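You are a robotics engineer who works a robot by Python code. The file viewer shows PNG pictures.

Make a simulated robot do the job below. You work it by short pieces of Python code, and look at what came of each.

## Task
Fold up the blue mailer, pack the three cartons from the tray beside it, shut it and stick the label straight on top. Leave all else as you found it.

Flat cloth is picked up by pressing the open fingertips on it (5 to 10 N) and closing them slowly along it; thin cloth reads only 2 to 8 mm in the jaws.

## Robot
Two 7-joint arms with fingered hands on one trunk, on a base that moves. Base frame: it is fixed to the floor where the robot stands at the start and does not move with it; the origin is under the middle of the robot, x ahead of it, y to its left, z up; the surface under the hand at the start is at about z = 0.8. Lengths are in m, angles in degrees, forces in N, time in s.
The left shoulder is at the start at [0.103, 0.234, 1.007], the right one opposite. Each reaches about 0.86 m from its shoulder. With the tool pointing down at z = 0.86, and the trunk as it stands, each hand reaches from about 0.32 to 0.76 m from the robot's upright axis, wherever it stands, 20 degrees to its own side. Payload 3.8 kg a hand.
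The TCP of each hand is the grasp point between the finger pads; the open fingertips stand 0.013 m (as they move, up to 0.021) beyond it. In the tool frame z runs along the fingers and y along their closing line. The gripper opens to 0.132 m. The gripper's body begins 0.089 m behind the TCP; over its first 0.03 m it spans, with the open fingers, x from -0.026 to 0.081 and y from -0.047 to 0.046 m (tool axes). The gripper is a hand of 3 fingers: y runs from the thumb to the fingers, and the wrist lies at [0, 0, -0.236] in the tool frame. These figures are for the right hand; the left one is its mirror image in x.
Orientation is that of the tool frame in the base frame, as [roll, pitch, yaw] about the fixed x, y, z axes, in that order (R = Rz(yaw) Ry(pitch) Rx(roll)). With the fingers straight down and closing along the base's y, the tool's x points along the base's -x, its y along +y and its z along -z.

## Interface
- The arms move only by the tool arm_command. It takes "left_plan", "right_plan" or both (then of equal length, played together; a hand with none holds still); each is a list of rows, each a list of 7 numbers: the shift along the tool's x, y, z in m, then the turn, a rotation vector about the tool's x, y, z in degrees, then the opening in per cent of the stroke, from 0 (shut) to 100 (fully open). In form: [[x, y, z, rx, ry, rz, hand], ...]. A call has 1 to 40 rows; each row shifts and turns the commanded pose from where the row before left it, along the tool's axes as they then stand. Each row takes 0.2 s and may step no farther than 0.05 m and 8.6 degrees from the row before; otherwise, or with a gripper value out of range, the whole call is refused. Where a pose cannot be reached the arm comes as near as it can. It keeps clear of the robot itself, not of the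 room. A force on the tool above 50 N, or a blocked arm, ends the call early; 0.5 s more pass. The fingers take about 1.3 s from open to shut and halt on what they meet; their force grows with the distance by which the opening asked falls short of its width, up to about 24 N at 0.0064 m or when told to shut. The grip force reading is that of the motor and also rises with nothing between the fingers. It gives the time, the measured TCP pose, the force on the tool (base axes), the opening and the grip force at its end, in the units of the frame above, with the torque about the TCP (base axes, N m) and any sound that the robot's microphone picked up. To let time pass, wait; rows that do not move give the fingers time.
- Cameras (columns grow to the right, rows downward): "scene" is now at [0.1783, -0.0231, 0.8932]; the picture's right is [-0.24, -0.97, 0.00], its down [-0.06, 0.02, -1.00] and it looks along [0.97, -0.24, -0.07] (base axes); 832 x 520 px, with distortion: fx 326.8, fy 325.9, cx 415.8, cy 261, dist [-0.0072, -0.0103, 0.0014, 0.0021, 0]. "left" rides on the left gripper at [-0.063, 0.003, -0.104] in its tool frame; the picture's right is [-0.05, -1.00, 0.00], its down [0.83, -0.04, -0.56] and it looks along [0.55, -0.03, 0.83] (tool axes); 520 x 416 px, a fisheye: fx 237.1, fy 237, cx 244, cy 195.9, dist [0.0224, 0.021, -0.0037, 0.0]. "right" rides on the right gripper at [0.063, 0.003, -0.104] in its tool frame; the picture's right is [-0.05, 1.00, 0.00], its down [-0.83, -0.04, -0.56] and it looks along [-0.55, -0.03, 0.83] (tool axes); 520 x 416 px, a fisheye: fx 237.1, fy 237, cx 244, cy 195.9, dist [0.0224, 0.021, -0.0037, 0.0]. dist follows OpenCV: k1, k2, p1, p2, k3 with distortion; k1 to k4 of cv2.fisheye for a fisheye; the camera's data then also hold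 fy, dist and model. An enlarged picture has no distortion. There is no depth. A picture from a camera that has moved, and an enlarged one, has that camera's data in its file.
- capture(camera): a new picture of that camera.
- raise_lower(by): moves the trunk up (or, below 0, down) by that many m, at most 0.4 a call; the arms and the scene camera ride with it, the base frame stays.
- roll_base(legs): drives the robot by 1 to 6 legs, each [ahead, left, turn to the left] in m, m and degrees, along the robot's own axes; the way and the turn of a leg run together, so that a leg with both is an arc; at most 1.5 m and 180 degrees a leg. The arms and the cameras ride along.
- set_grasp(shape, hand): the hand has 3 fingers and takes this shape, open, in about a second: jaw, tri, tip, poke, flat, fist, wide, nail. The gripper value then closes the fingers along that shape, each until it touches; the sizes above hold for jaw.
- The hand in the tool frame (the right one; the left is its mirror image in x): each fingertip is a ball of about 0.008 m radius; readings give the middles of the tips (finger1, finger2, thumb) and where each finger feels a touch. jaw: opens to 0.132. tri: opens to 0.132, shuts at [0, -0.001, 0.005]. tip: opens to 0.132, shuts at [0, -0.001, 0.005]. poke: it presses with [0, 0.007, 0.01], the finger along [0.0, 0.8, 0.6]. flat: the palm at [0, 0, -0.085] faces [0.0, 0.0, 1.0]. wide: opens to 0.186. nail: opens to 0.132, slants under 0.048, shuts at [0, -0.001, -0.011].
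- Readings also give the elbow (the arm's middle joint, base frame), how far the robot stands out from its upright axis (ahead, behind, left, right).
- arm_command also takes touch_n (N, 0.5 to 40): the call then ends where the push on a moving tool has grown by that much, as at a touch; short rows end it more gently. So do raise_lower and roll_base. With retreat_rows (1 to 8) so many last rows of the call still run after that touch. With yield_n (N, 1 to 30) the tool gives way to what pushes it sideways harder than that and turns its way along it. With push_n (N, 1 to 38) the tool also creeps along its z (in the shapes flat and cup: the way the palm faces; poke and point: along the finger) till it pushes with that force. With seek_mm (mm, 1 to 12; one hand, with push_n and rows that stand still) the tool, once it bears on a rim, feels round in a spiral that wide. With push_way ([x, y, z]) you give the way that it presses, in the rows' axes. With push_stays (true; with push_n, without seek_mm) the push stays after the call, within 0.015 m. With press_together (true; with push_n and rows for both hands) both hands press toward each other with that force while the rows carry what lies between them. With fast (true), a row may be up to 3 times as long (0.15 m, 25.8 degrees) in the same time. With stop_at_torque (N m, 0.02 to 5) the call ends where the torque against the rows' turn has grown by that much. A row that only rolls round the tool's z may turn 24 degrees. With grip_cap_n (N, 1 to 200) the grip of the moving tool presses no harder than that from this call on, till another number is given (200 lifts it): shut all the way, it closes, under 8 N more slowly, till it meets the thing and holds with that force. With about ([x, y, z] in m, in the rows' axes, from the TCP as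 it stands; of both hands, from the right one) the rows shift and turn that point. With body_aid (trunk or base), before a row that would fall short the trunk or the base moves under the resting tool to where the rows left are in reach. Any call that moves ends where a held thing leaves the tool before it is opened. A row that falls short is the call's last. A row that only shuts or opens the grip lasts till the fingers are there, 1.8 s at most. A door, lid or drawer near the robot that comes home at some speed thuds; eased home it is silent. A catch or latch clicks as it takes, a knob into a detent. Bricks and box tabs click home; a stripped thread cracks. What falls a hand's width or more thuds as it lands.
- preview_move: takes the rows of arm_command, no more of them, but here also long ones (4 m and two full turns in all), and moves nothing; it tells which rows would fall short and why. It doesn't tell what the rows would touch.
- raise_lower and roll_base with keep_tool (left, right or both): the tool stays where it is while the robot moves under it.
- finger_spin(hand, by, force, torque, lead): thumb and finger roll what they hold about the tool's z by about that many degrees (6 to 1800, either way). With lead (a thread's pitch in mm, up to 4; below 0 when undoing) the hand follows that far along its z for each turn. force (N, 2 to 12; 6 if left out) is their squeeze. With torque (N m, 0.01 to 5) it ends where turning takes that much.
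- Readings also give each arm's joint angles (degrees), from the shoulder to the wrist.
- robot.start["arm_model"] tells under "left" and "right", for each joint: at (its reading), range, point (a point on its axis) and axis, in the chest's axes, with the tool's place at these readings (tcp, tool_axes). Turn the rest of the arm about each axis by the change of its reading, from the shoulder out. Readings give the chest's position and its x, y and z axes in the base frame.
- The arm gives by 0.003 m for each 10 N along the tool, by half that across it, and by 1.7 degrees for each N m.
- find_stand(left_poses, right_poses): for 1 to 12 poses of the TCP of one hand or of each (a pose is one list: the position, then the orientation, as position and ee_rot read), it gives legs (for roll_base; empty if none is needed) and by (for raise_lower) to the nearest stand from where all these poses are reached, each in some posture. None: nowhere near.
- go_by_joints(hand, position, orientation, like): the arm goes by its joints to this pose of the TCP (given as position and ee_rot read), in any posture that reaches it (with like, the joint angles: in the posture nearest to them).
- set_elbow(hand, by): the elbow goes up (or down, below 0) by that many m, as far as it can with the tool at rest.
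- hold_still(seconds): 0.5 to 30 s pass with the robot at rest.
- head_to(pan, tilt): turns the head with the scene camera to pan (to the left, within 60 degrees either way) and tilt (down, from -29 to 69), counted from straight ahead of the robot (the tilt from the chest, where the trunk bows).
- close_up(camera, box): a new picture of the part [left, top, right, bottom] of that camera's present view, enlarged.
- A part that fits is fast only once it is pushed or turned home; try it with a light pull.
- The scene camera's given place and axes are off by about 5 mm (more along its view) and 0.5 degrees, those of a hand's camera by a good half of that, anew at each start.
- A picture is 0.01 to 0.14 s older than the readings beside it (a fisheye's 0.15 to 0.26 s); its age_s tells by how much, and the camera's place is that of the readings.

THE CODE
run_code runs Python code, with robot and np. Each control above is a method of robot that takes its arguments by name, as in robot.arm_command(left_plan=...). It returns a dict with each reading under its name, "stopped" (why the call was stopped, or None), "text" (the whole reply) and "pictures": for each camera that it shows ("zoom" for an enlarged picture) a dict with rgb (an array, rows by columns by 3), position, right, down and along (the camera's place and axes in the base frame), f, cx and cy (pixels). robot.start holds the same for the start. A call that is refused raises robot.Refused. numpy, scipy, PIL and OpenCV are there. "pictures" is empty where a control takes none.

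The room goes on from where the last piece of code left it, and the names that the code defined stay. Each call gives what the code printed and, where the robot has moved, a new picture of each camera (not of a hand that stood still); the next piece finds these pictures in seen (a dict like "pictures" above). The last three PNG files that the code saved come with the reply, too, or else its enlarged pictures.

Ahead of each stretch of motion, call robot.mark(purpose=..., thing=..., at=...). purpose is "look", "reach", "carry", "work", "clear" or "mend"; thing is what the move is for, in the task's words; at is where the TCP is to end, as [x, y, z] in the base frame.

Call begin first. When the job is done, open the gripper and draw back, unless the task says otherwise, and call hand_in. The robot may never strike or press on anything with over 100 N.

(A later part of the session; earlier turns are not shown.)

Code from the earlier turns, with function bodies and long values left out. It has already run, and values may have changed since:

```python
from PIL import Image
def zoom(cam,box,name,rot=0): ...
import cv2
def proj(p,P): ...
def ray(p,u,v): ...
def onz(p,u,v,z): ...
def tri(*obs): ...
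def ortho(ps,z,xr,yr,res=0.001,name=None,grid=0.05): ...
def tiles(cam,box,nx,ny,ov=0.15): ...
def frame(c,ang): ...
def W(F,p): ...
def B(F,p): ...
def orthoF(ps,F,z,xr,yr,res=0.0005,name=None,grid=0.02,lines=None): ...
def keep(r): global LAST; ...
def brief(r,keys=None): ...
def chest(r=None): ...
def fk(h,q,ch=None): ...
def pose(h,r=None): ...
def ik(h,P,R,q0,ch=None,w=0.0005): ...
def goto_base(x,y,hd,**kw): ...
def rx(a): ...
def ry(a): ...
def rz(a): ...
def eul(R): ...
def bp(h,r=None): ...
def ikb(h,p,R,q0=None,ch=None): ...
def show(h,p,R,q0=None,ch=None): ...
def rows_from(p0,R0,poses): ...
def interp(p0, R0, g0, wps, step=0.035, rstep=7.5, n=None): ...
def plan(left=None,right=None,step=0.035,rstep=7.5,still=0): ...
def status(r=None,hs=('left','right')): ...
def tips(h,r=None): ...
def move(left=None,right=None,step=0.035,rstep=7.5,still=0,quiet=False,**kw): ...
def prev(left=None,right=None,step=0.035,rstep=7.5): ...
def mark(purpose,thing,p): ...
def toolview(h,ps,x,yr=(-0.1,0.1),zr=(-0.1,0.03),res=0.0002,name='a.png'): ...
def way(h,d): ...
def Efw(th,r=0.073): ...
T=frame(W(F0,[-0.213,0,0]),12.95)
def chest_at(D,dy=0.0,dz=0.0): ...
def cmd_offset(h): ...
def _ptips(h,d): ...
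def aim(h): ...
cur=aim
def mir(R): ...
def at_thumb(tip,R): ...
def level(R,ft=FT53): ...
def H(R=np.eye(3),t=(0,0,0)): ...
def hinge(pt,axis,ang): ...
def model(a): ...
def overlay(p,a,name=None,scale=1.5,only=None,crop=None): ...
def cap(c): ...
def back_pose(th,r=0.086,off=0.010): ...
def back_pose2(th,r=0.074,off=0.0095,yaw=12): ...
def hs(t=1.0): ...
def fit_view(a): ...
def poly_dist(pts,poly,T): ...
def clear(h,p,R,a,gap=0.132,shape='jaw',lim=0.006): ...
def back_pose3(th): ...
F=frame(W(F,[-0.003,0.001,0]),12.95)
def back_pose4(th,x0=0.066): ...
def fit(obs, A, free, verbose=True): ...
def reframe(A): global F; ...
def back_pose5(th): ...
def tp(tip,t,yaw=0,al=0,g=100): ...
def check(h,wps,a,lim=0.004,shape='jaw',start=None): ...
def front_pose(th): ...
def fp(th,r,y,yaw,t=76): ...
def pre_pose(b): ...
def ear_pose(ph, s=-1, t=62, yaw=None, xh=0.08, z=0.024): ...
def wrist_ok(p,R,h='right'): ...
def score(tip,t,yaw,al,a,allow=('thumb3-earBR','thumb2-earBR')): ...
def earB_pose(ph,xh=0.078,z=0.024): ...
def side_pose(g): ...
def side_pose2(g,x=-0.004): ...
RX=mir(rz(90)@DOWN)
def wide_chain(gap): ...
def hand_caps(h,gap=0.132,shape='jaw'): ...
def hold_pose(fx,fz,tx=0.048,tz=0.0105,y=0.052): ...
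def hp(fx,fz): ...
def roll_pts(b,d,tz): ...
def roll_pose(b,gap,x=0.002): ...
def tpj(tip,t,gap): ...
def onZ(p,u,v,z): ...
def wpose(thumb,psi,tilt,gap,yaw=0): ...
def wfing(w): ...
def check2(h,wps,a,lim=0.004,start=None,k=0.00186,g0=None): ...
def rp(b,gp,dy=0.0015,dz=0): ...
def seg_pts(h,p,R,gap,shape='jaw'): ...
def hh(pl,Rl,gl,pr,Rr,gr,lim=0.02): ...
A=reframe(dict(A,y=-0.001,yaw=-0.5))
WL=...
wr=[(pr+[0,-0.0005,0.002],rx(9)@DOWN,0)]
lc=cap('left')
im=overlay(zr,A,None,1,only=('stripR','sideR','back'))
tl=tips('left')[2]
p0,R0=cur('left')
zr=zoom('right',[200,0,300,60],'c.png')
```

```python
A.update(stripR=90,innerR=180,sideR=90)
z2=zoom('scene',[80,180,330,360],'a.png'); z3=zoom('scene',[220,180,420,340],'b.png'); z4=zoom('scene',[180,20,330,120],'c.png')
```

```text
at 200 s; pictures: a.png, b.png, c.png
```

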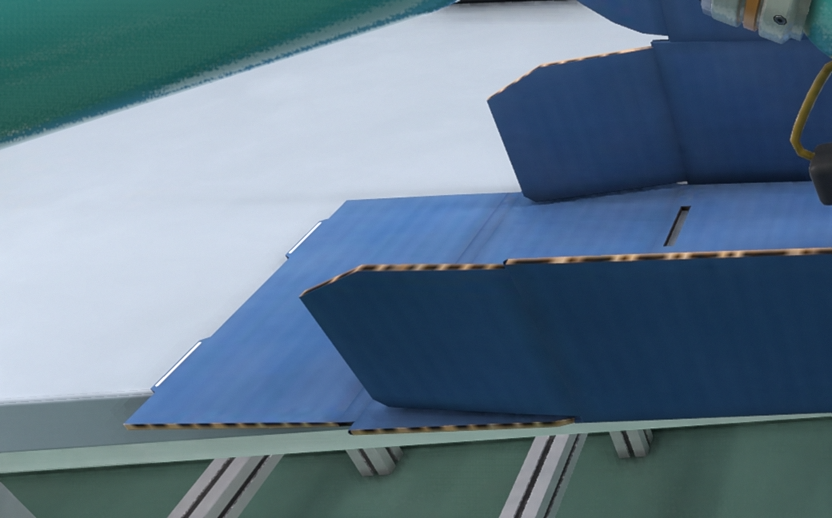

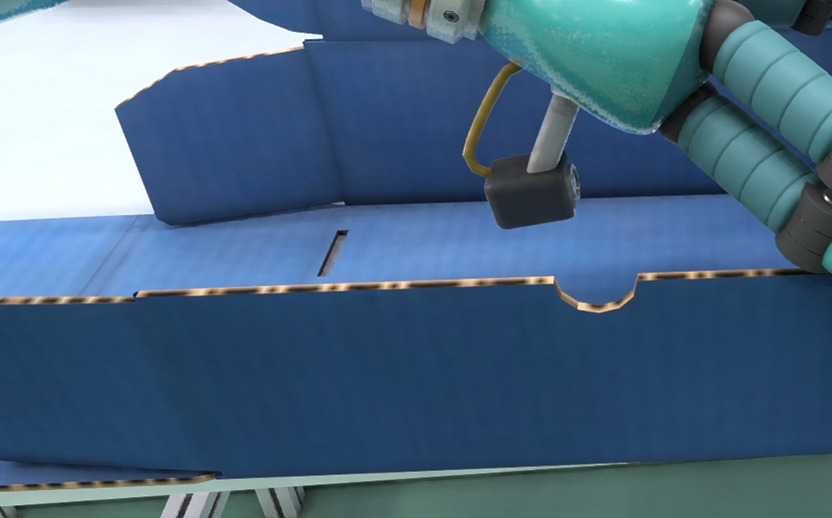

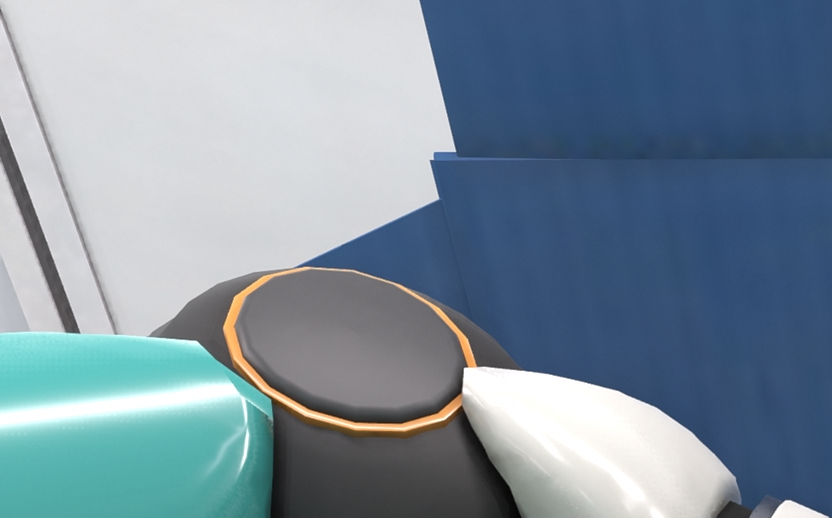

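```python
z5=zoom('scene',[440,20,560,120],'d.png')
obs=[(z2,'innerL',1,125,424),(z2,'innerL',10,347,200),(z2,'sideL',1,349,430),(z2,'earFL',3,301,294),(z2,'earFL',4,361,265),(z2,'front',5,506,259),(z2,'back',2,652,41),(z2,'earBL',3,488,100),(z2,'earBL',4,541,66),(z2,'earBL',2,523,196),(z3,'floor',2,345,203),(z3,'sideL',0,216,473),(z4,'lid',2,431,159)]
A2=fit(obs,A,['x','y','yaw','front','back','earFL','earBL'])
def ear2(ph):
    a=np.radians(ph); r=np.interp(ph,[0,90,155],[0.056,0.054,0.052])
    X=0.076-r*np.sin(a)+0.0095*np.cos(a); Y=0.118+r*np.cos(a)+0.0095*np.sin(a)
    gap=2*X-0.017; R=rx(-50)@RX; zt=wide_chain(gap)[-1][1] if gap>0.132 else 0.0045
    return (np.array([0,Y,0.038])-R[:,2]*zt,R,gap/0.186*100)
for ph in (10,25,45,70,90,120,140,155):
    w=ear2(ph); print(ph,np.round(w[0],3),round(w[2]*0.00186,3),clear('left',w[0],w[1],dict(A,earFL=ph+3,earBL=ph),w[2]*0.00186))
```

```text
{'x': 0.0004, 'y': 0.0025, 'yaw': -1.7545, 'front': 85.08, 'back': 90.9726, 'earFL': 4.5125, 'earBL': 12.4178} [ 0 -2 -1 -1  0 -1  1  1  1  1  0  0 -1  1  0  0  0  0  1  0 -2  0 -1  1
  1  3]
10 [0.    0.178 0.041] 0.134 {'fing2-earFL': -1, 'fing3-earFL': 0, 'thumb2-earBL': -3, 'thumb3-earBL': -3}
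25 [0.    0.176 0.041] 0.105 {'fing3-earFL': -1, 'thumb3-earBL': -1}
45 [0.    0.167 0.041] 0.071 {'fing3-earFL': -3, 'thumb3-earBL': 0}
70 [0.    0.149 0.041] 0.039 {'fing3-earFL': -5, 'thumb3-earBL': 0}
90 [0.    0.131 0.041] 0.027 {'fing3-earFL': -5, 'thumb3-earBL': 0}
120 [0.    0.103 0.041] 0.034 {'fing2-earFL': 5, 'fing3-earFL': -4, 'thumb3-earBL': 0}
140 [0.    0.087 0.041] 0.053 {'fing1-earFL': 0, 'fing2-earFL': 0, 'fing3-earFL': -2, 'thumb1-earBL': 4, 'thumb2-earBL': 4, 'thumb3-earBL': 0}
155 [0.    0.078 0.041] 0.074 {'fing1-front': 5, 'fing1-earFL': -2, 'fing2-front': 5, 'fing2-earFL': -2, 'fing3-earFL': -1, 'thumb1-back': 6, 'thumb1-earBL': 1, 'thumb2-earBL': 1, 'thumb3-earBL': 1}
at 200 s; pictures: d.png
```

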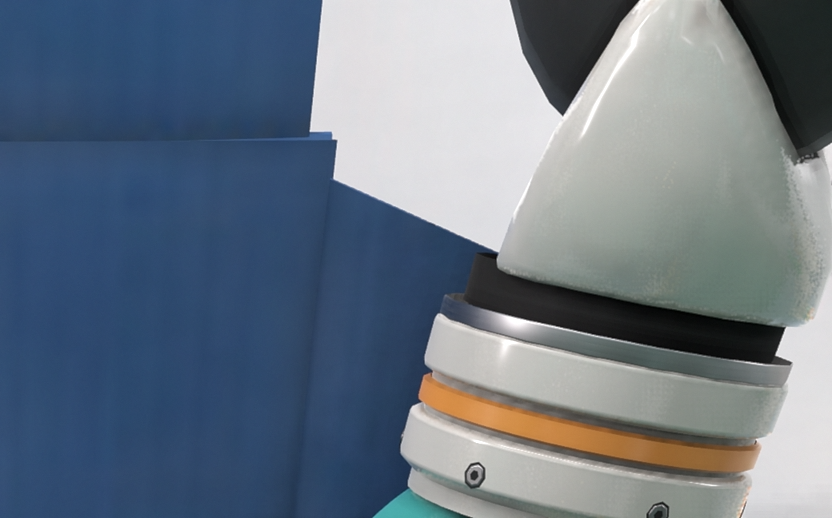

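```python
zs=zoom('scene',[420,200,560,340],'d.png')
A2=fit(obs+[(z5,'lid',1,336,140)],A,['x','y','yaw','front','back','earFL','earBL'])
A=reframe(dict(A2,y=0.001))
p0,R0=cur('left')
WL=[(p0+[0,0.004,0.032],R0,None),wpose([0.052,0.03,0.115],56,4,0.15),wpose([0.054,0.175,0.104],50,2,0.16),wpose([0.086,0.200,0.072],50,0,0.166),wpose([0.089,0.180,0.040],50,0,0.162)]
check2('left',WL,A,lim=0.005)
E1=[ear2(ph) for ph in (12,25,40,55,70)]
mark('reach','mailer left ears',WL[-1][0])
r=move(left=WL,step=0.04,quiet=True)
mark('work','mailer left ears (fold in)',E1[-1][0])
r=move(left=E1,still=1,grip_cap_n=200)
print(np.round(tips('left'),4)); status(hs=('right',))
A.update(earFL=75,earBL=70)
sc=cap('scene'); overlay(sc,A,'a.png'); lc=cap('left'); overlay(lc,A,'b.png',2)
```

```text
{'x': -0.0001, 'y': 0.0023, 'yaw': -1.8599, 'front': 85.2731, 'back': 91.065, 'earFL': 4.4576, 'earBL': 12.2953} [ 0 -2  0 -1  0 -1  1  1  1  1  0  0 -1  1  0  0  0  0  1  0 -2  0 -2  1
  1  4 -1  4]
centre in bench frame [0.0382 0.0221 0.    ] turned -2.2
   0 [-0.023 -0.11   0.084] {'thumb3-lid': 5, 'thumb3-earBR': 2, 'thumb3-flapR': 3, 'thumb3-sideR': 1, 'thumb3-stripR': -4, 'thumb3-innerR': -3}
   1 [-0.023 -0.108  0.095] {'thumb3-lid': 4, 'thumb3-flapR': 3}
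   2 [-0.023 -0.107  0.106] {'thumb3-lid': 4, 'thumb3-flapR': 4}
   3 [-0.023 -0.095  0.107] {'thumb3-lid': 5}
   34 [-0.002  0.181  0.045] {'fing3-earFL': 3}
   35 [-0.001  0.177  0.037] {'fing2-earFL': -3, 'fing3-earFL': -2}
t 204.3 stopped: None
  left p [  0.2 149.2  42. ] z [-0.   -0.76 -0.65] y [-1.  0. -0.] F [0.2 2.9 1. ] T [-0.04  0.08 -0.11] gap 0.1097 grip 9.2 q [ 51  50 -41  76 -68  69  13]
   left_touch : [None, [0.0151, 0.0617, 0.0111], [0.0047, -0.0429, 0.0154]]
   right_touch : [[0.0121, 0.0047, 0.0025], [-0.011, 0.0039, 0.0033], [0.0007, -0.0054, 0.0039]]
   left joints allow a turn about the tool's z of : [180.0, -220.0]
[[-0.0452  0.1505  0.0278]
 [-0.0643  0.1364  0.0466]
 [ 0.0472  0.1419  0.0358]]
t 204.3 stopped: None
  right p [   3.9 -118.5   24.9] z [-0.    0.16 -0.99] y [-0.03  0.99  0.16] F [ 0.3 -1.3  5.4] T [-0.06 -0.02  0.01] gap 0.0115 grip 11.9 q [ 66  40 -54  87  72 -86 -37]
   left_touch : [None, [0.0151, 0.0617, 0.0111], [0.0047, -0.0429, 0.0154]]
   right_touch : [[0.0121, 0.0047, 0.0025], [-0.011, 0.0039, 0.0033], [0.0007, -0.0054, 0.0039]]
   left joints allow a turn about the tool's z of : [180.0, -220.0]
at 205 s; pictures: scene, left, d.png, a.png, b.png
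```

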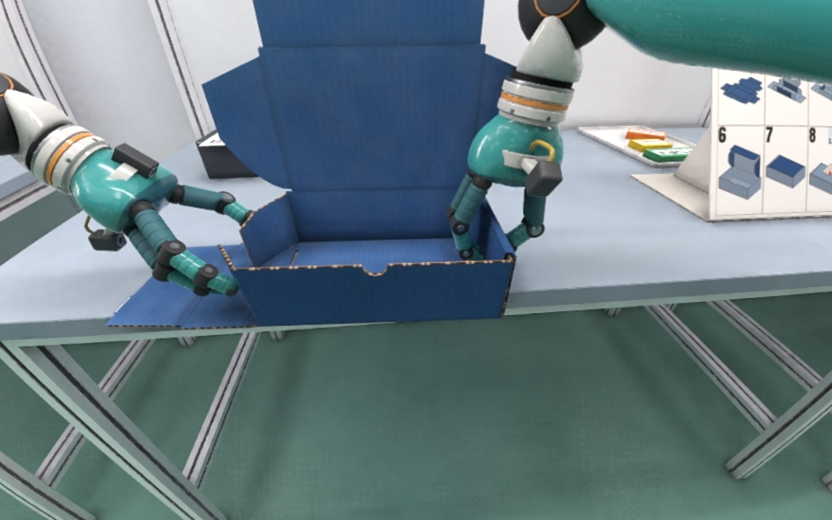

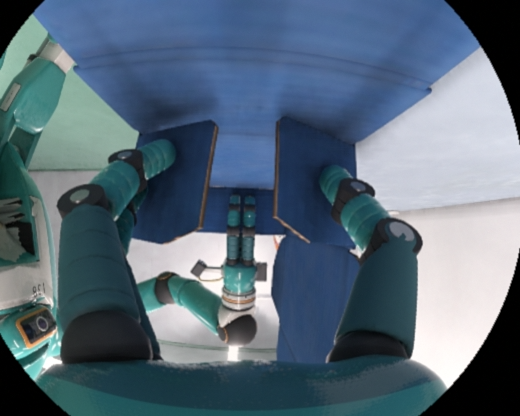

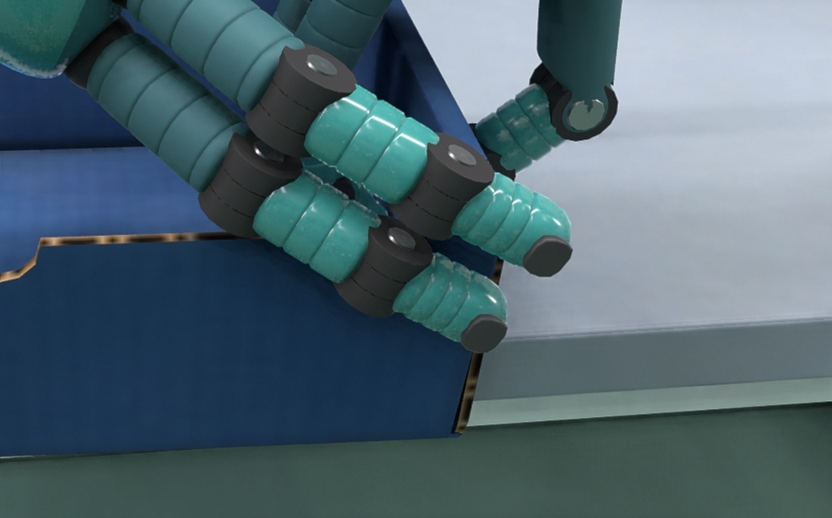

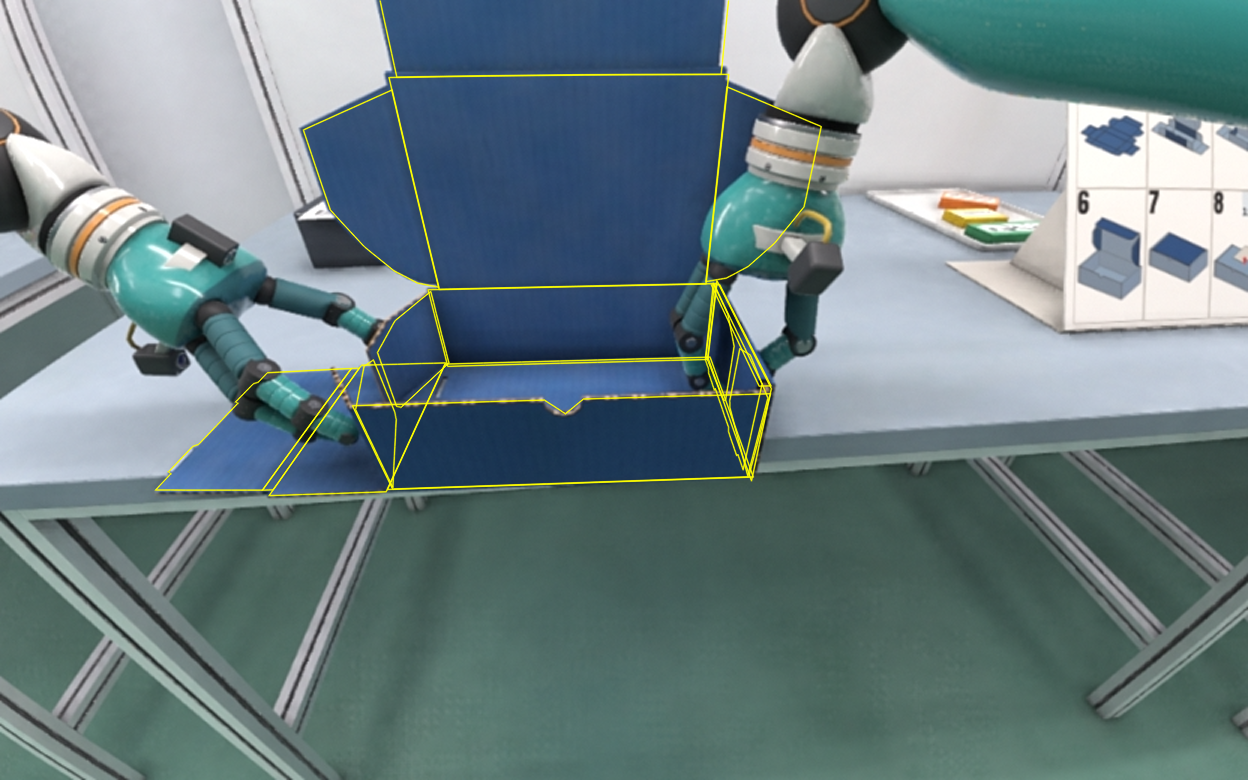

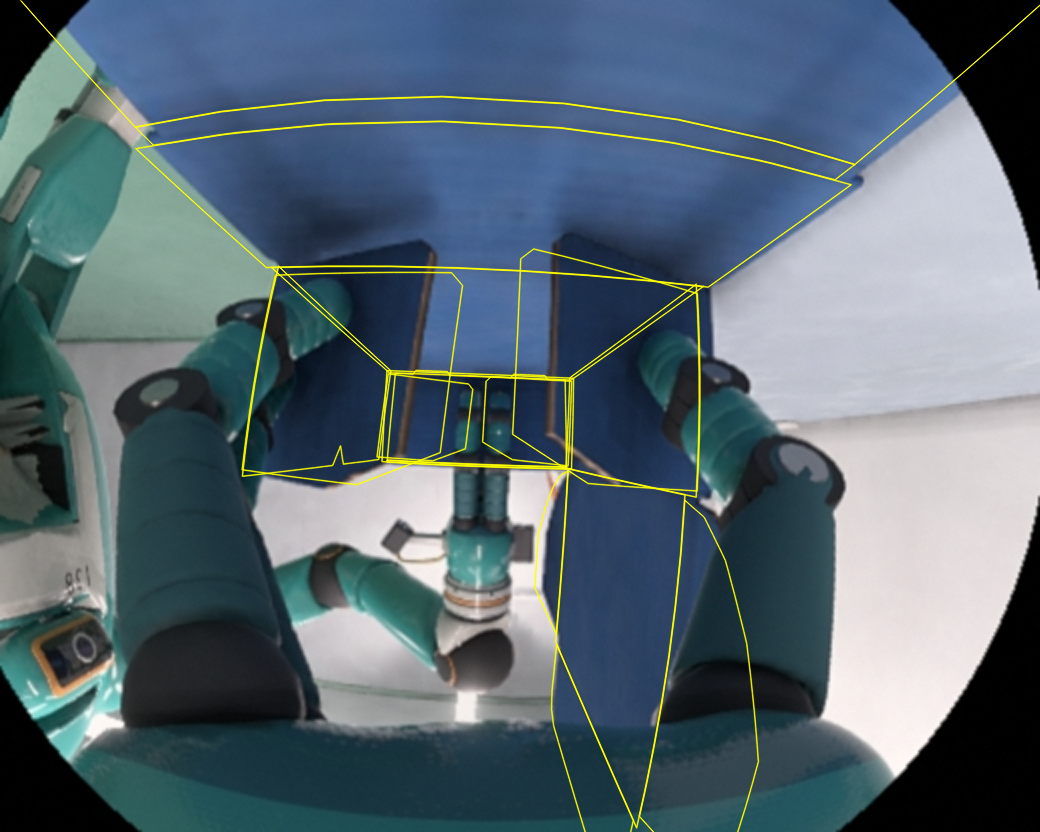

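```python
w=ear2(68)
r=move(left=[(w[0]+[0,0.002,0],w[1],w[2])],still=4)
print(np.round(tips('left'),4))
```

```text
t 206.2 stopped: None
  left p [ -3.3 152.2  40.1] z [-0.   -0.76 -0.65] y [-1.  0. -0.] F [-1.   2.1 -0.3] T [-0.01 -0.01 -0.05] gap 0.0768 grip 5.4 q [ 50  51 -41  76 -68  69  12]
   left_mean force : [-1.16, 1.24, 0.5]
   left_touch : [None, [0.0146, 0.0518, 0.0093], [0.005, -0.0424, 0.0098]]
   right_mean force : [0.08, -1.34, 5.47]
   right_touch : [[0.0116, 0.0049, 0.0028], [-0.0111, 0.0042, 0.0029], [-0.0001, -0.0049, 0.0045]]
   left joints allow a turn about the tool's z of : [180.0, -220.0]
[[-0.038   0.1565  0.0287]
 [-0.0594  0.1393  0.0454]
 [ 0.0415  0.1494  0.0371]]
at 206 s; pictures: scene, left
```

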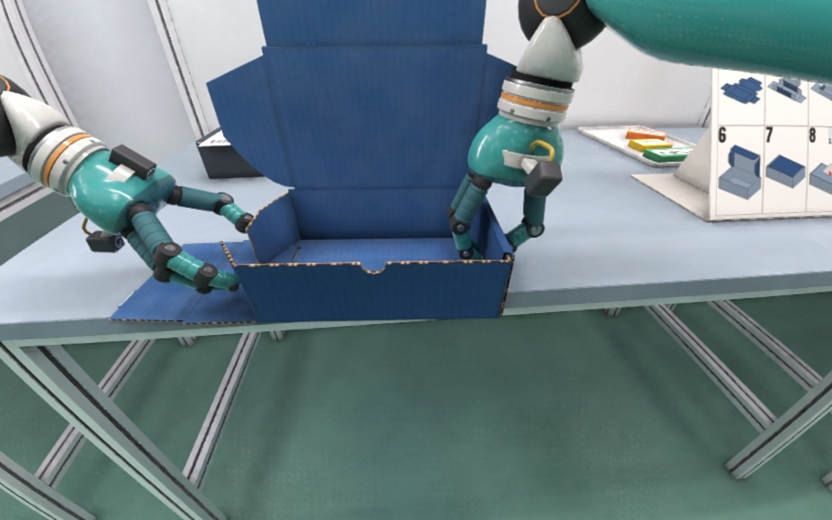

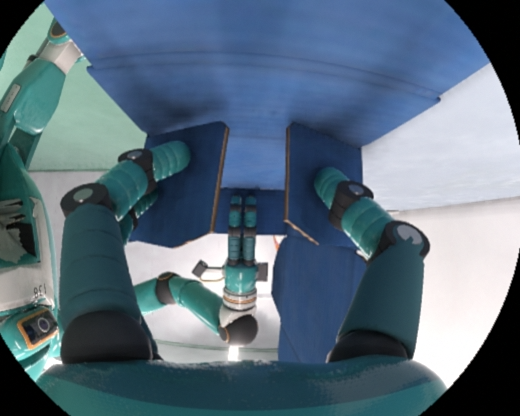

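```python
Ry_=rz(-8)@rx(-50)@RX
p1=np.array([0.004,0.165,0.042])
mark('work','mailer left ears (fold in)',p1)
r=move(left=[(p1,Ry_,0.042/0.00186)],step=0.008,rstep=4,still=4)
print(np.round(tips('left'),4))
lc=cap('left'); overlay(lc,A,'b.png',2); sc=cap('scene'); overlay(sc,A,'a.png')
```

```text
t 208.3 stopped: None
  left p [  3.9 164.4  42.2] z [-0.11 -0.76 -0.64] y [-0.99  0.14 -0.  ] F [-0.1  0.7  1.1] T [ 0.    0.   -0.01] gap 0.0505 grip 4.7 q [ 55  48 -42  65 -66  79   2]
   left_mean force : [-0.11, 0.69, 0.03]
   left_touch : [[-0.0071, 0.0241, 0.0144], None, [0.0054, -0.0346, 0.0136]]
   right_mean force : [0.46, -1.32, 5.55]
   right_touch : [[0.0123, 0.005, 0.0035], [-0.0107, 0.0035, 0.0031], [-0.0011, -0.005, 0.0032]]
   left joints allow a turn about the tool's z of : [170.0, -180.0]
[[-0.0195  0.1723  0.0293]
 [-0.0383  0.158   0.0478]
 [ 0.036   0.1573  0.0395]]
at 208 s; pictures: scene, left, b.png, a.png
```

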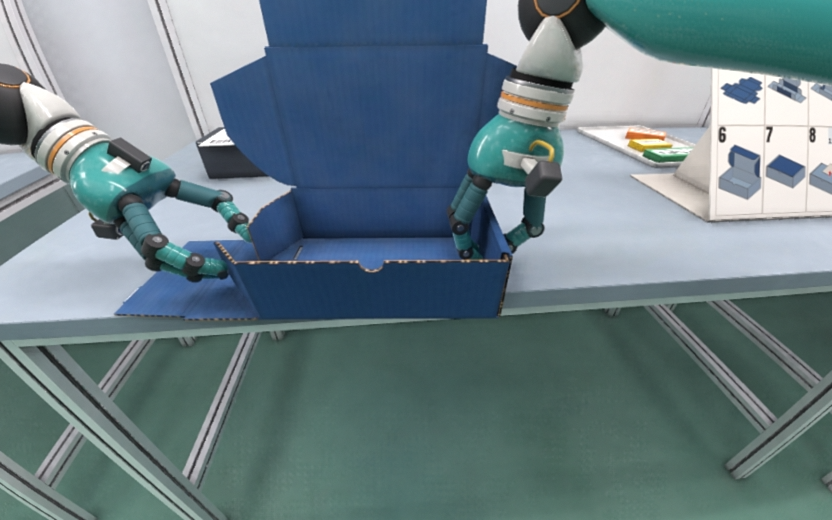

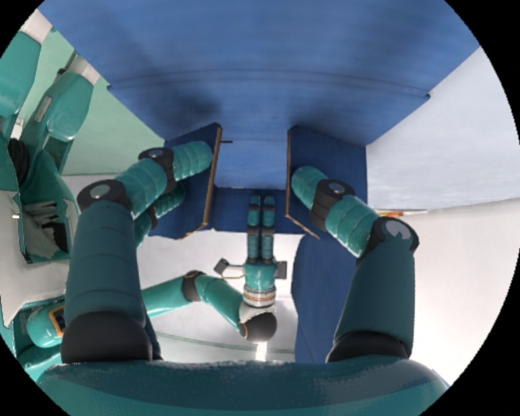

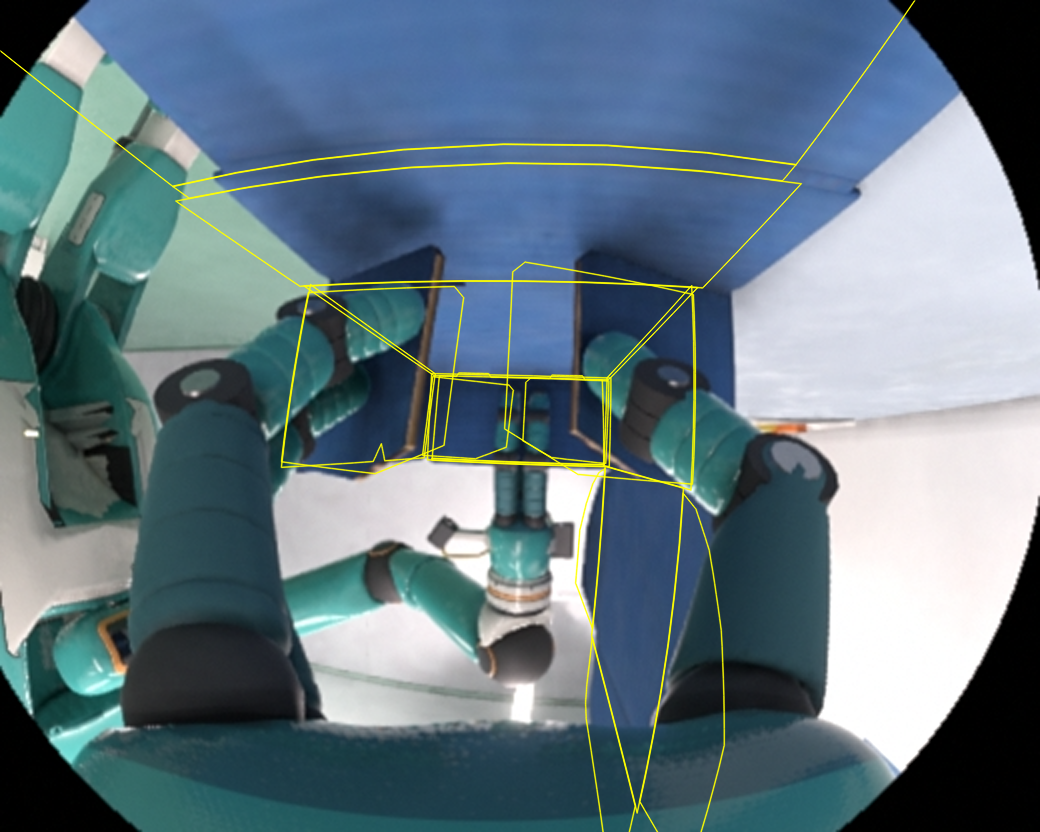

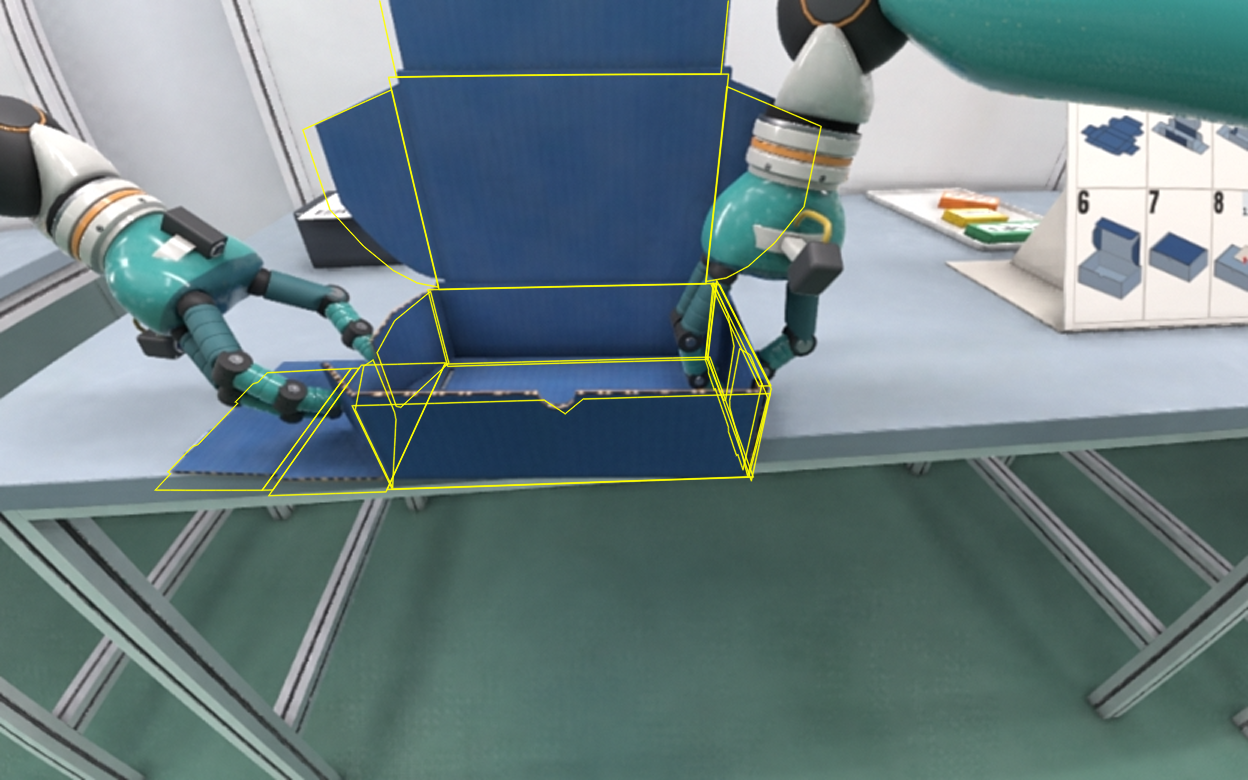

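```python
z2=zoom('scene',[80,180,330,360],'a.png'); zs=zoom('scene',[420,200,560,340],'b.png')
```

```text
at 208 s; pictures: a.png, b.png
```

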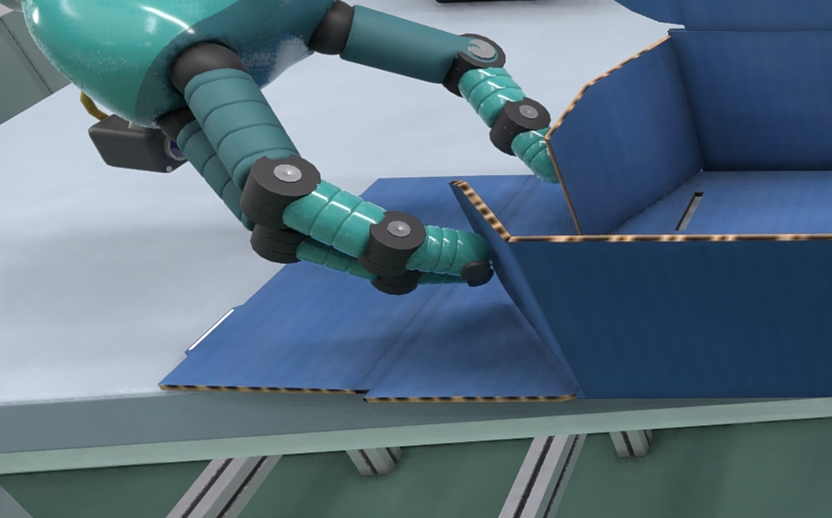

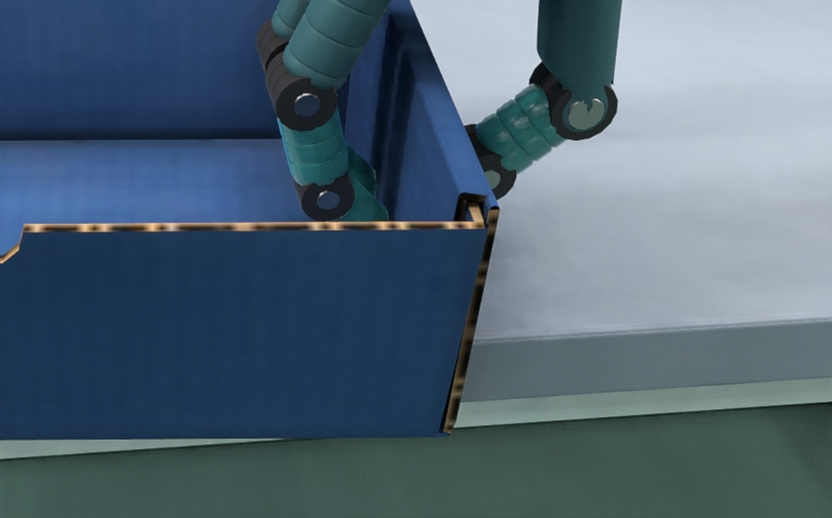

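```python
obs=[(z2,'innerL',1,160,384),(z2,'innerL',10,380,179),(z2,'sideL',1,365,397),(z2,'sideL',0,575,395),(z2,'earFL',3,453,182),(z2,'front',5,508,237),(z2,'back',2,668,31),(z2,'earBL',3,548,138),(z2,'floor',2,703,170),(zs,'front',1,484,223),(zs,'sideR',0,448,432)]
A2=fit(obs,dict(A,earFL=45,earBL=50),['x','y','yaw','front','back','earFL','earBL'])
A=reframe(A2)
print(np.round(tips('left'),4),np.round(tips('right'),4))
piv=np.array([tips('right')[:,0].mean(),-0.118,0])
def earp(ph,hs,turn=0):
    a=np.radians(ph); r=(0.076-hs+0.0095*np.cos(a))/np.sin(a); Y=0.118+r*np.cos(a)+0.0095*np.sin(a)
    R=rz(-5)@rx(-50)@RX; p=np.array([-0.001,Y+0.003,0.038])-R[:,2]*0.0045
    return (piv+rz(turn)@(p-piv),rz(turn)@R,(2*hs-0.017)/0.00186)
TURN=2-(F['ang']-T['ang']); print(TURN)
E2=[earp(60,0.033),earp(80,0.033),earp(100,0.033),earp(120,0.033,0.15*TURN),earp(135,0.033,0.35*TURN),earp(146,0.039,0.6*TURN),earp(155,0.0455,0.85*TURN)]
for w in E2: print(np.round(w[0],3),round(w[2]*0.00186,3))
prev(left=E2)
```

```text
{'x': 0.0076, 'y': -0.0005, 'yaw': -2.3783, 'front': 84.3076, 'back': 91.4469, 'earFL': 45.2728, 'earBL': 60.2551} [-1 -1 -2 -1  0  0  1  0  0  1  2  0  0  0  0  0 -2 -1  1  1 -2  1]
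centre in bench frame [0.0458 0.0213 0.    ] turned -4.6
[[-0.0343  0.1715  0.0293]
 [-0.0525  0.1564  0.0478]
 [ 0.0219  0.1588  0.0395]] [[-0.0128 -0.1071  0.0229]
 [ 0.012  -0.1069  0.0232]
 [ 0.0011 -0.1296  0.0201]]
6.6159
[-0.001  0.16   0.041] 0.049
[-0.001  0.142  0.041] 0.049
[-0.001  0.126  0.041] 0.049
[-0.005  0.111  0.041] 0.049
[-0.009  0.095  0.041] 0.049
[-0.015  0.086  0.041] 0.061
[-0.02   0.08   0.041] 0.074
7 rows; every row is in reach
left fingertips at the last pose, as now bent (base frame): [[0.337, -0.106, 0.828], [0.324, -0.124, 0.846], [0.396, -0.104, 0.838]]
at 208 s; pictures: scene
```

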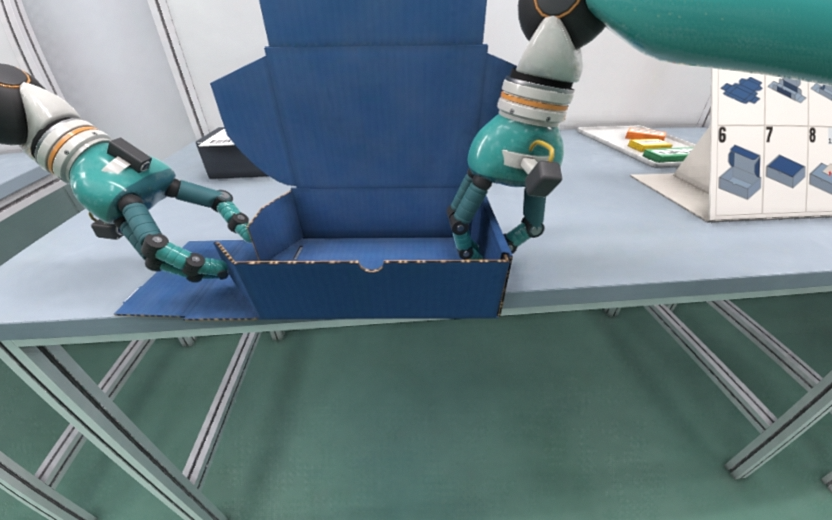

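```python
E2=[(w[0]+[dx,0,0],w[1],w[2]) for w,dx in zip(E2,(-0.005,-0.003,-0.001,0,0,0,0))]
mark('work','mailer left ears (fold in)',E2[-1][0])
r=move(left=E2[:5],step=0.012,still=1)
print(np.round(tips('left'),4))
lc=cap('left'); overlay(lc,dict(A,earFL=135,earBL=135),'b.png',2); sc=cap('scene'); overlay(sc,dict(A,earFL=135,earBL=135),'a.png')
```

```text
t 210.5 stopped: None
  left p [-9.2 94.7 41.2] z [-0.04 -0.77 -0.64] y [-1.    0.05 -0.  ] F [-0.8  1.  -0.4] T [ 0.02 -0.03  0.02] gap 0.0494 grip 1.1 q [ 55  44 -44  73 -70  70  12]
   left_touch : [None, [0.0155, 0.0436, 0.0088], [0.005, -0.035, 0.0141]]
   right_touch : [[0.0116, 0.0055, 0.0025], [-0.0108, 0.0046, 0.0024], [0.0001, -0.005, 0.0047]]
   left joints allow a turn about the tool's z of : [180.0, -210.0]
[[-0.0397  0.0996  0.029 ]
 [-0.0459  0.0852  0.0465]
 [ 0.0227  0.0906  0.0383]]
at 210 s; pictures: scene, left, b.png, a.png
```

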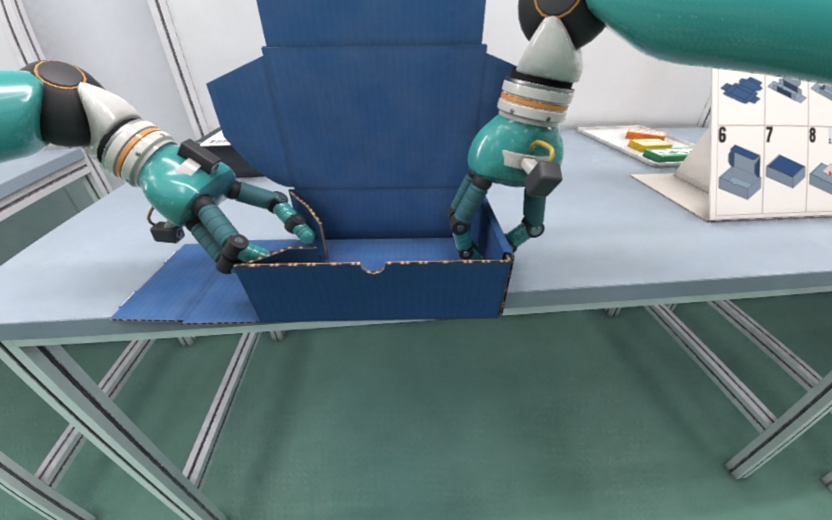

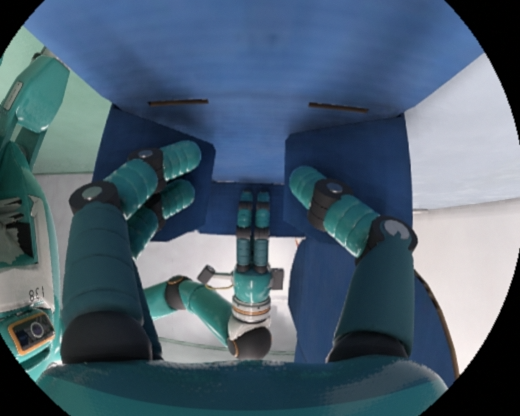

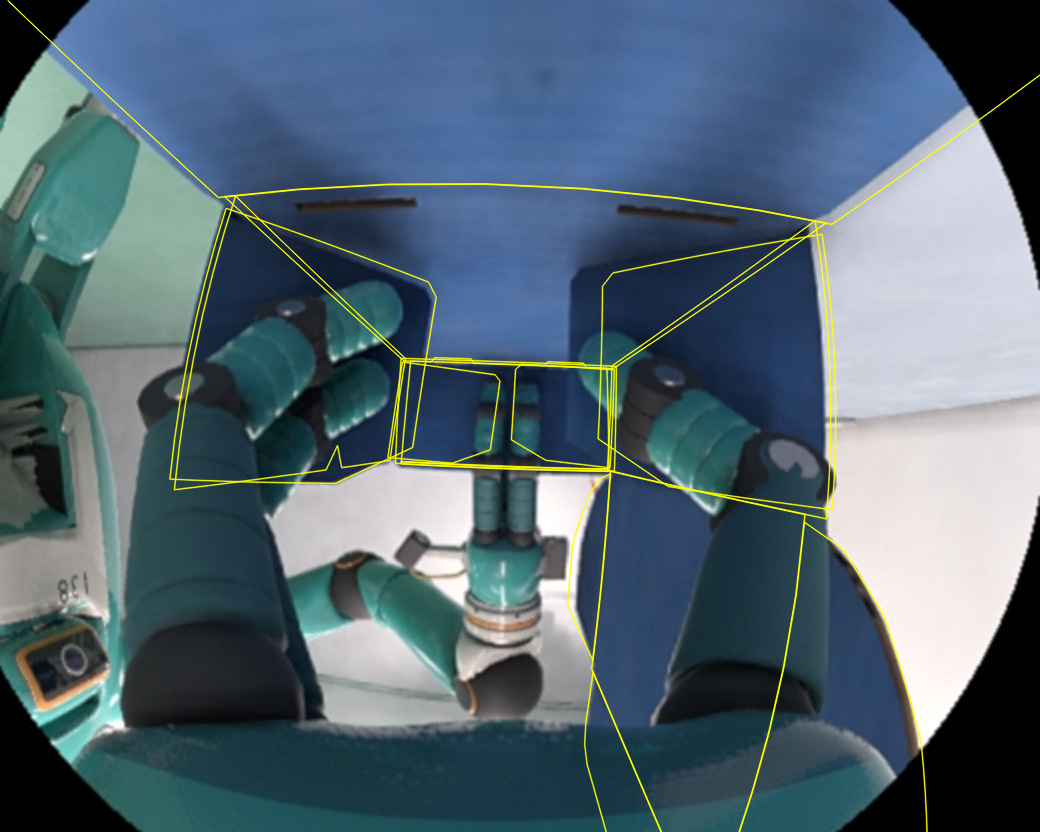

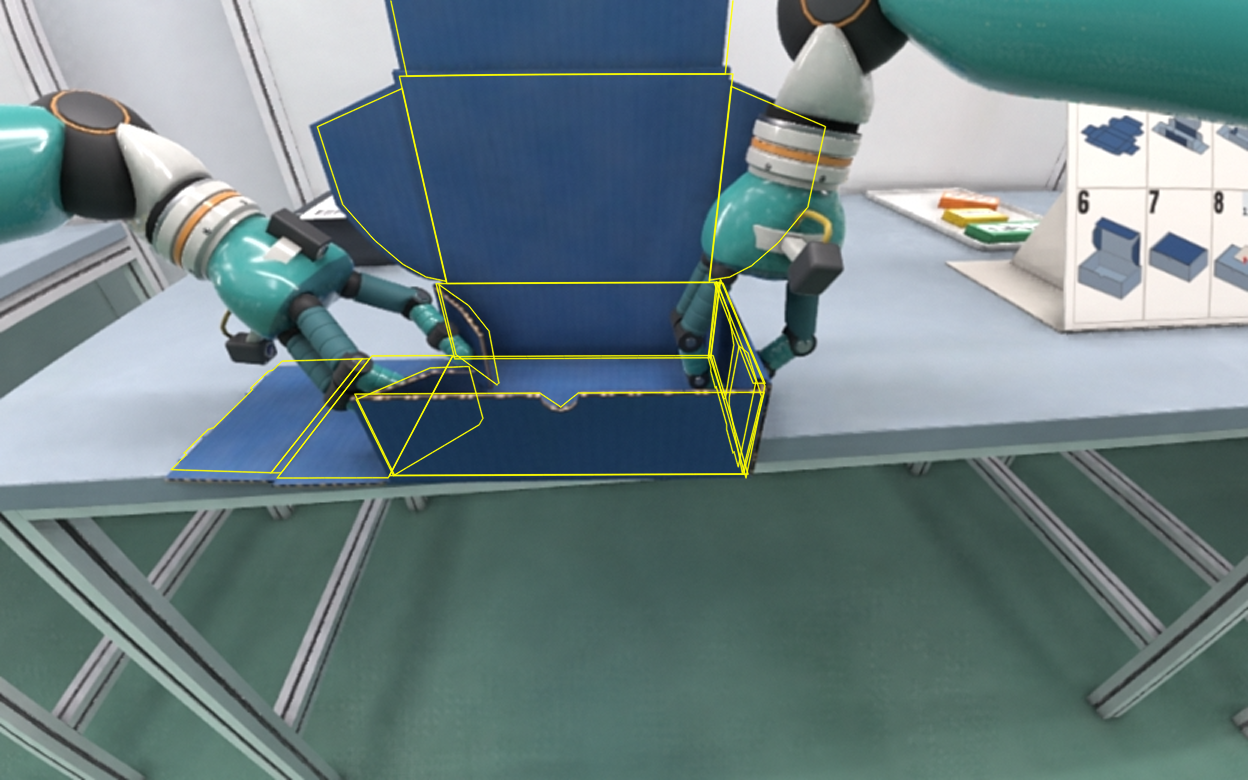

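```python
def earq(Y,hs,turn):
    R=rz(-4)@rx(-50)@RX; p=np.array([-0.001,Y,0.038])-R[:,2]*0.0045
    return (piv+rz(turn)@(p-piv),rz(turn)@R,(2*hs-0.017)/0.00186)
E3=[earq(0.083,0.039,0.45*TURN),earq(0.078,0.044,0.6*TURN),earq(0.076,0.048,0.8*TURN),earq(0.076,0.0497,1.0*TURN),earq(0.076,0.0497,1.2*TURN)]
mark('work','mailer left ears (overbend)',E3[-1][0])
r=move(left=E3,step=0.006,still=1,touch_n=12)
print(np.round(tips('left'),4)); status(hs=('right',))
z2=zoom('scene',[80,180,330,360],'a.png'); zs=zoom('scene',[420,200,560,340],'b.png')
```

```text
t 212.6 stopped: None
  left p [-26.8  79.4  40.7] z [ 0.05 -0.76 -0.64] y [-1.   -0.07 -0.  ] F [-0.1  1.   0.6] T [-0.02  0.02 -0.01] gap 0.0781 grip 10.3 q [ 50  47 -44  86 -76  61  25]
   left_touch : [None, [0.0132, 0.0646, -0.0105], [0.0054, -0.048, 0.0066]]
   right_touch : [[0.0113, 0.0038, 0.0019], [-0.0123, 0.0051, 0.003], [-0.0009, -0.0046, 0.0038]]
   left joints allow a turn about the tool's z of : [190.0, -220.0]
[[-0.0685  0.0804  0.0281]
 [-0.0716  0.0634  0.0462]
 [ 0.0132  0.0793  0.0378]]
t 212.6 stopped: None
  right p [   1.6 -116.1   24.7] z [-0.01  0.16 -0.99] y [-0.08  0.98  0.16] F [0.6 0.6 4.9] T [-0.03 -0.05  0.05] gap 0.0116 grip 12.4 q [ 66  40 -54  87  72 -85 -37]
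   left_touch : [None, [0.0132, 0.0646, -0.0105], [0.0054, -0.048, 0.0066]]
   right_touch : [[0.0113, 0.0038, 0.0019], [-0.0123, 0.0051, 0.003], [-0.0009, -0.0046, 0.0038]]
   left joints allow a turn about the tool's z of : [190.0, -220.0]
at 213 s; pictures: scene, left, a.png, b.png
```

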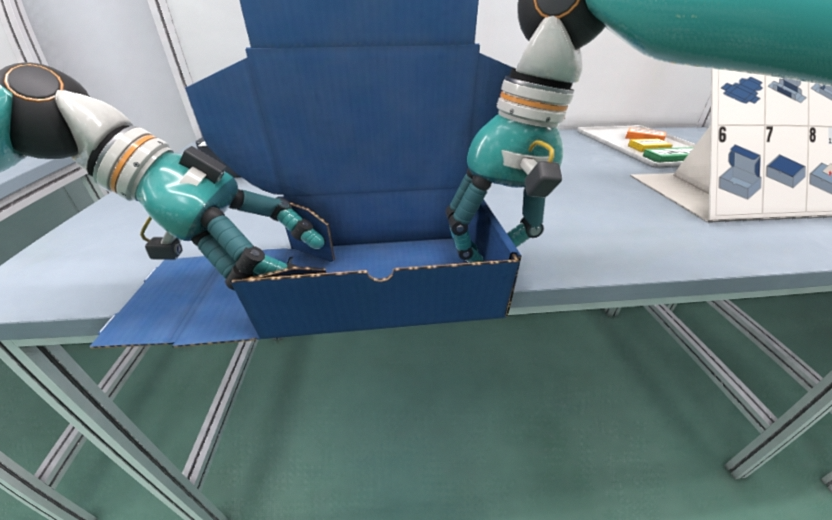

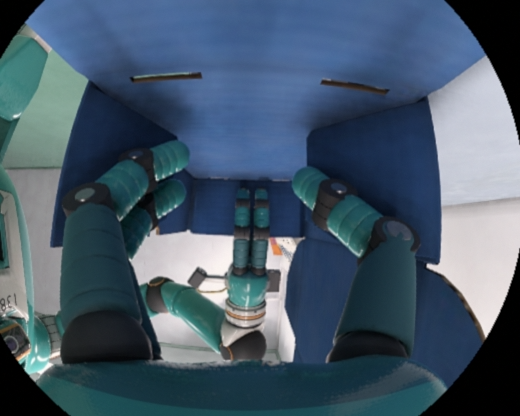

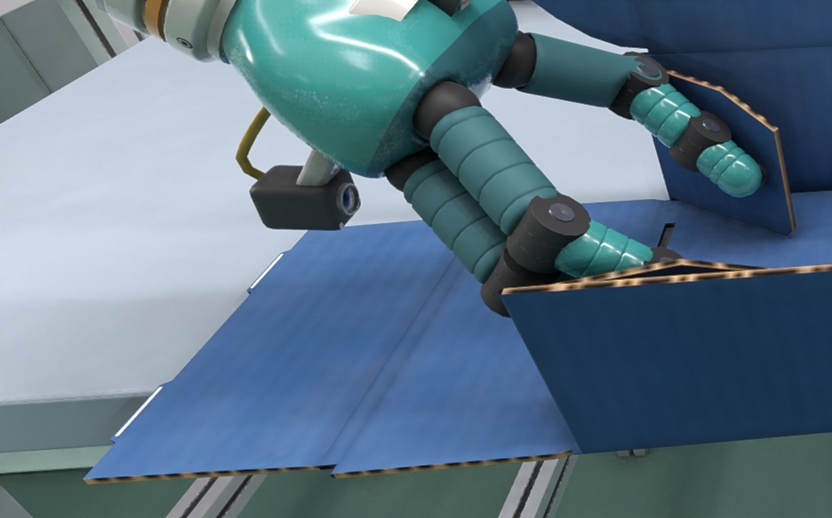

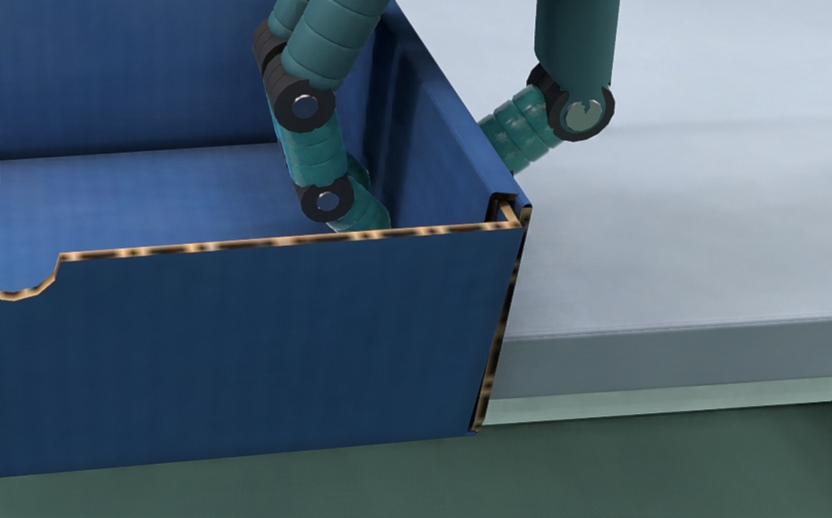

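```python
obs=[(z2,'innerL',1,86,479),(z2,'innerL',10,310,231),(z2,'sideL',1,334,474),(z2,'sideL',0,573,452),(z2,'earFL',4,683,260),(z2,'front',5,502,288),(z2,'back',2,625,53),(z2,'earBL',3,779,128),(z2,'earBL',2,793,232),(z2,'floor',2,669,198),(zs,'front',1,520,222),(zs,'sideR',0,477,430)]
A2=fit(obs,dict(A,yaw=6,x=-0.012,earFL=155,earBL=140),['x','y','yaw','front','back','earFL','earBL'])
A=reframe(A2)
print(np.round(tips('left'),4),np.round(tips('right'),4),np.round(cur('left')[0],4),np.round(cur('left')[1][:,1],3))
```

```text
{'x': -0.0137, 'y': -0.0002, 'yaw': 6.3722, 'front': 85.2845, 'back': 91.4477, 'earFL': 160.1449, 'earBL': 147.0893} [ 0 -1 -2 -1  0  0  1  0 -1  0  3  0  2  1 -1  0  0 -2 -1  0  0  0 -2  2]
centre in bench frame [0.0321 0.0222 0.    ] turned 1.8
[[-0.0455  0.0862  0.0281]
 [-0.0505  0.0696  0.0462]
 [ 0.0355  0.076   0.0378]] [[-0.0103 -0.1057  0.0234]
 [ 0.0145 -0.1056  0.0223]
 [ 0.0024 -0.1269  0.0206]] [-0.005   0.079   0.0409] [-0.999  0.042  0.001]
at 214 s; pictures: scene, left
```

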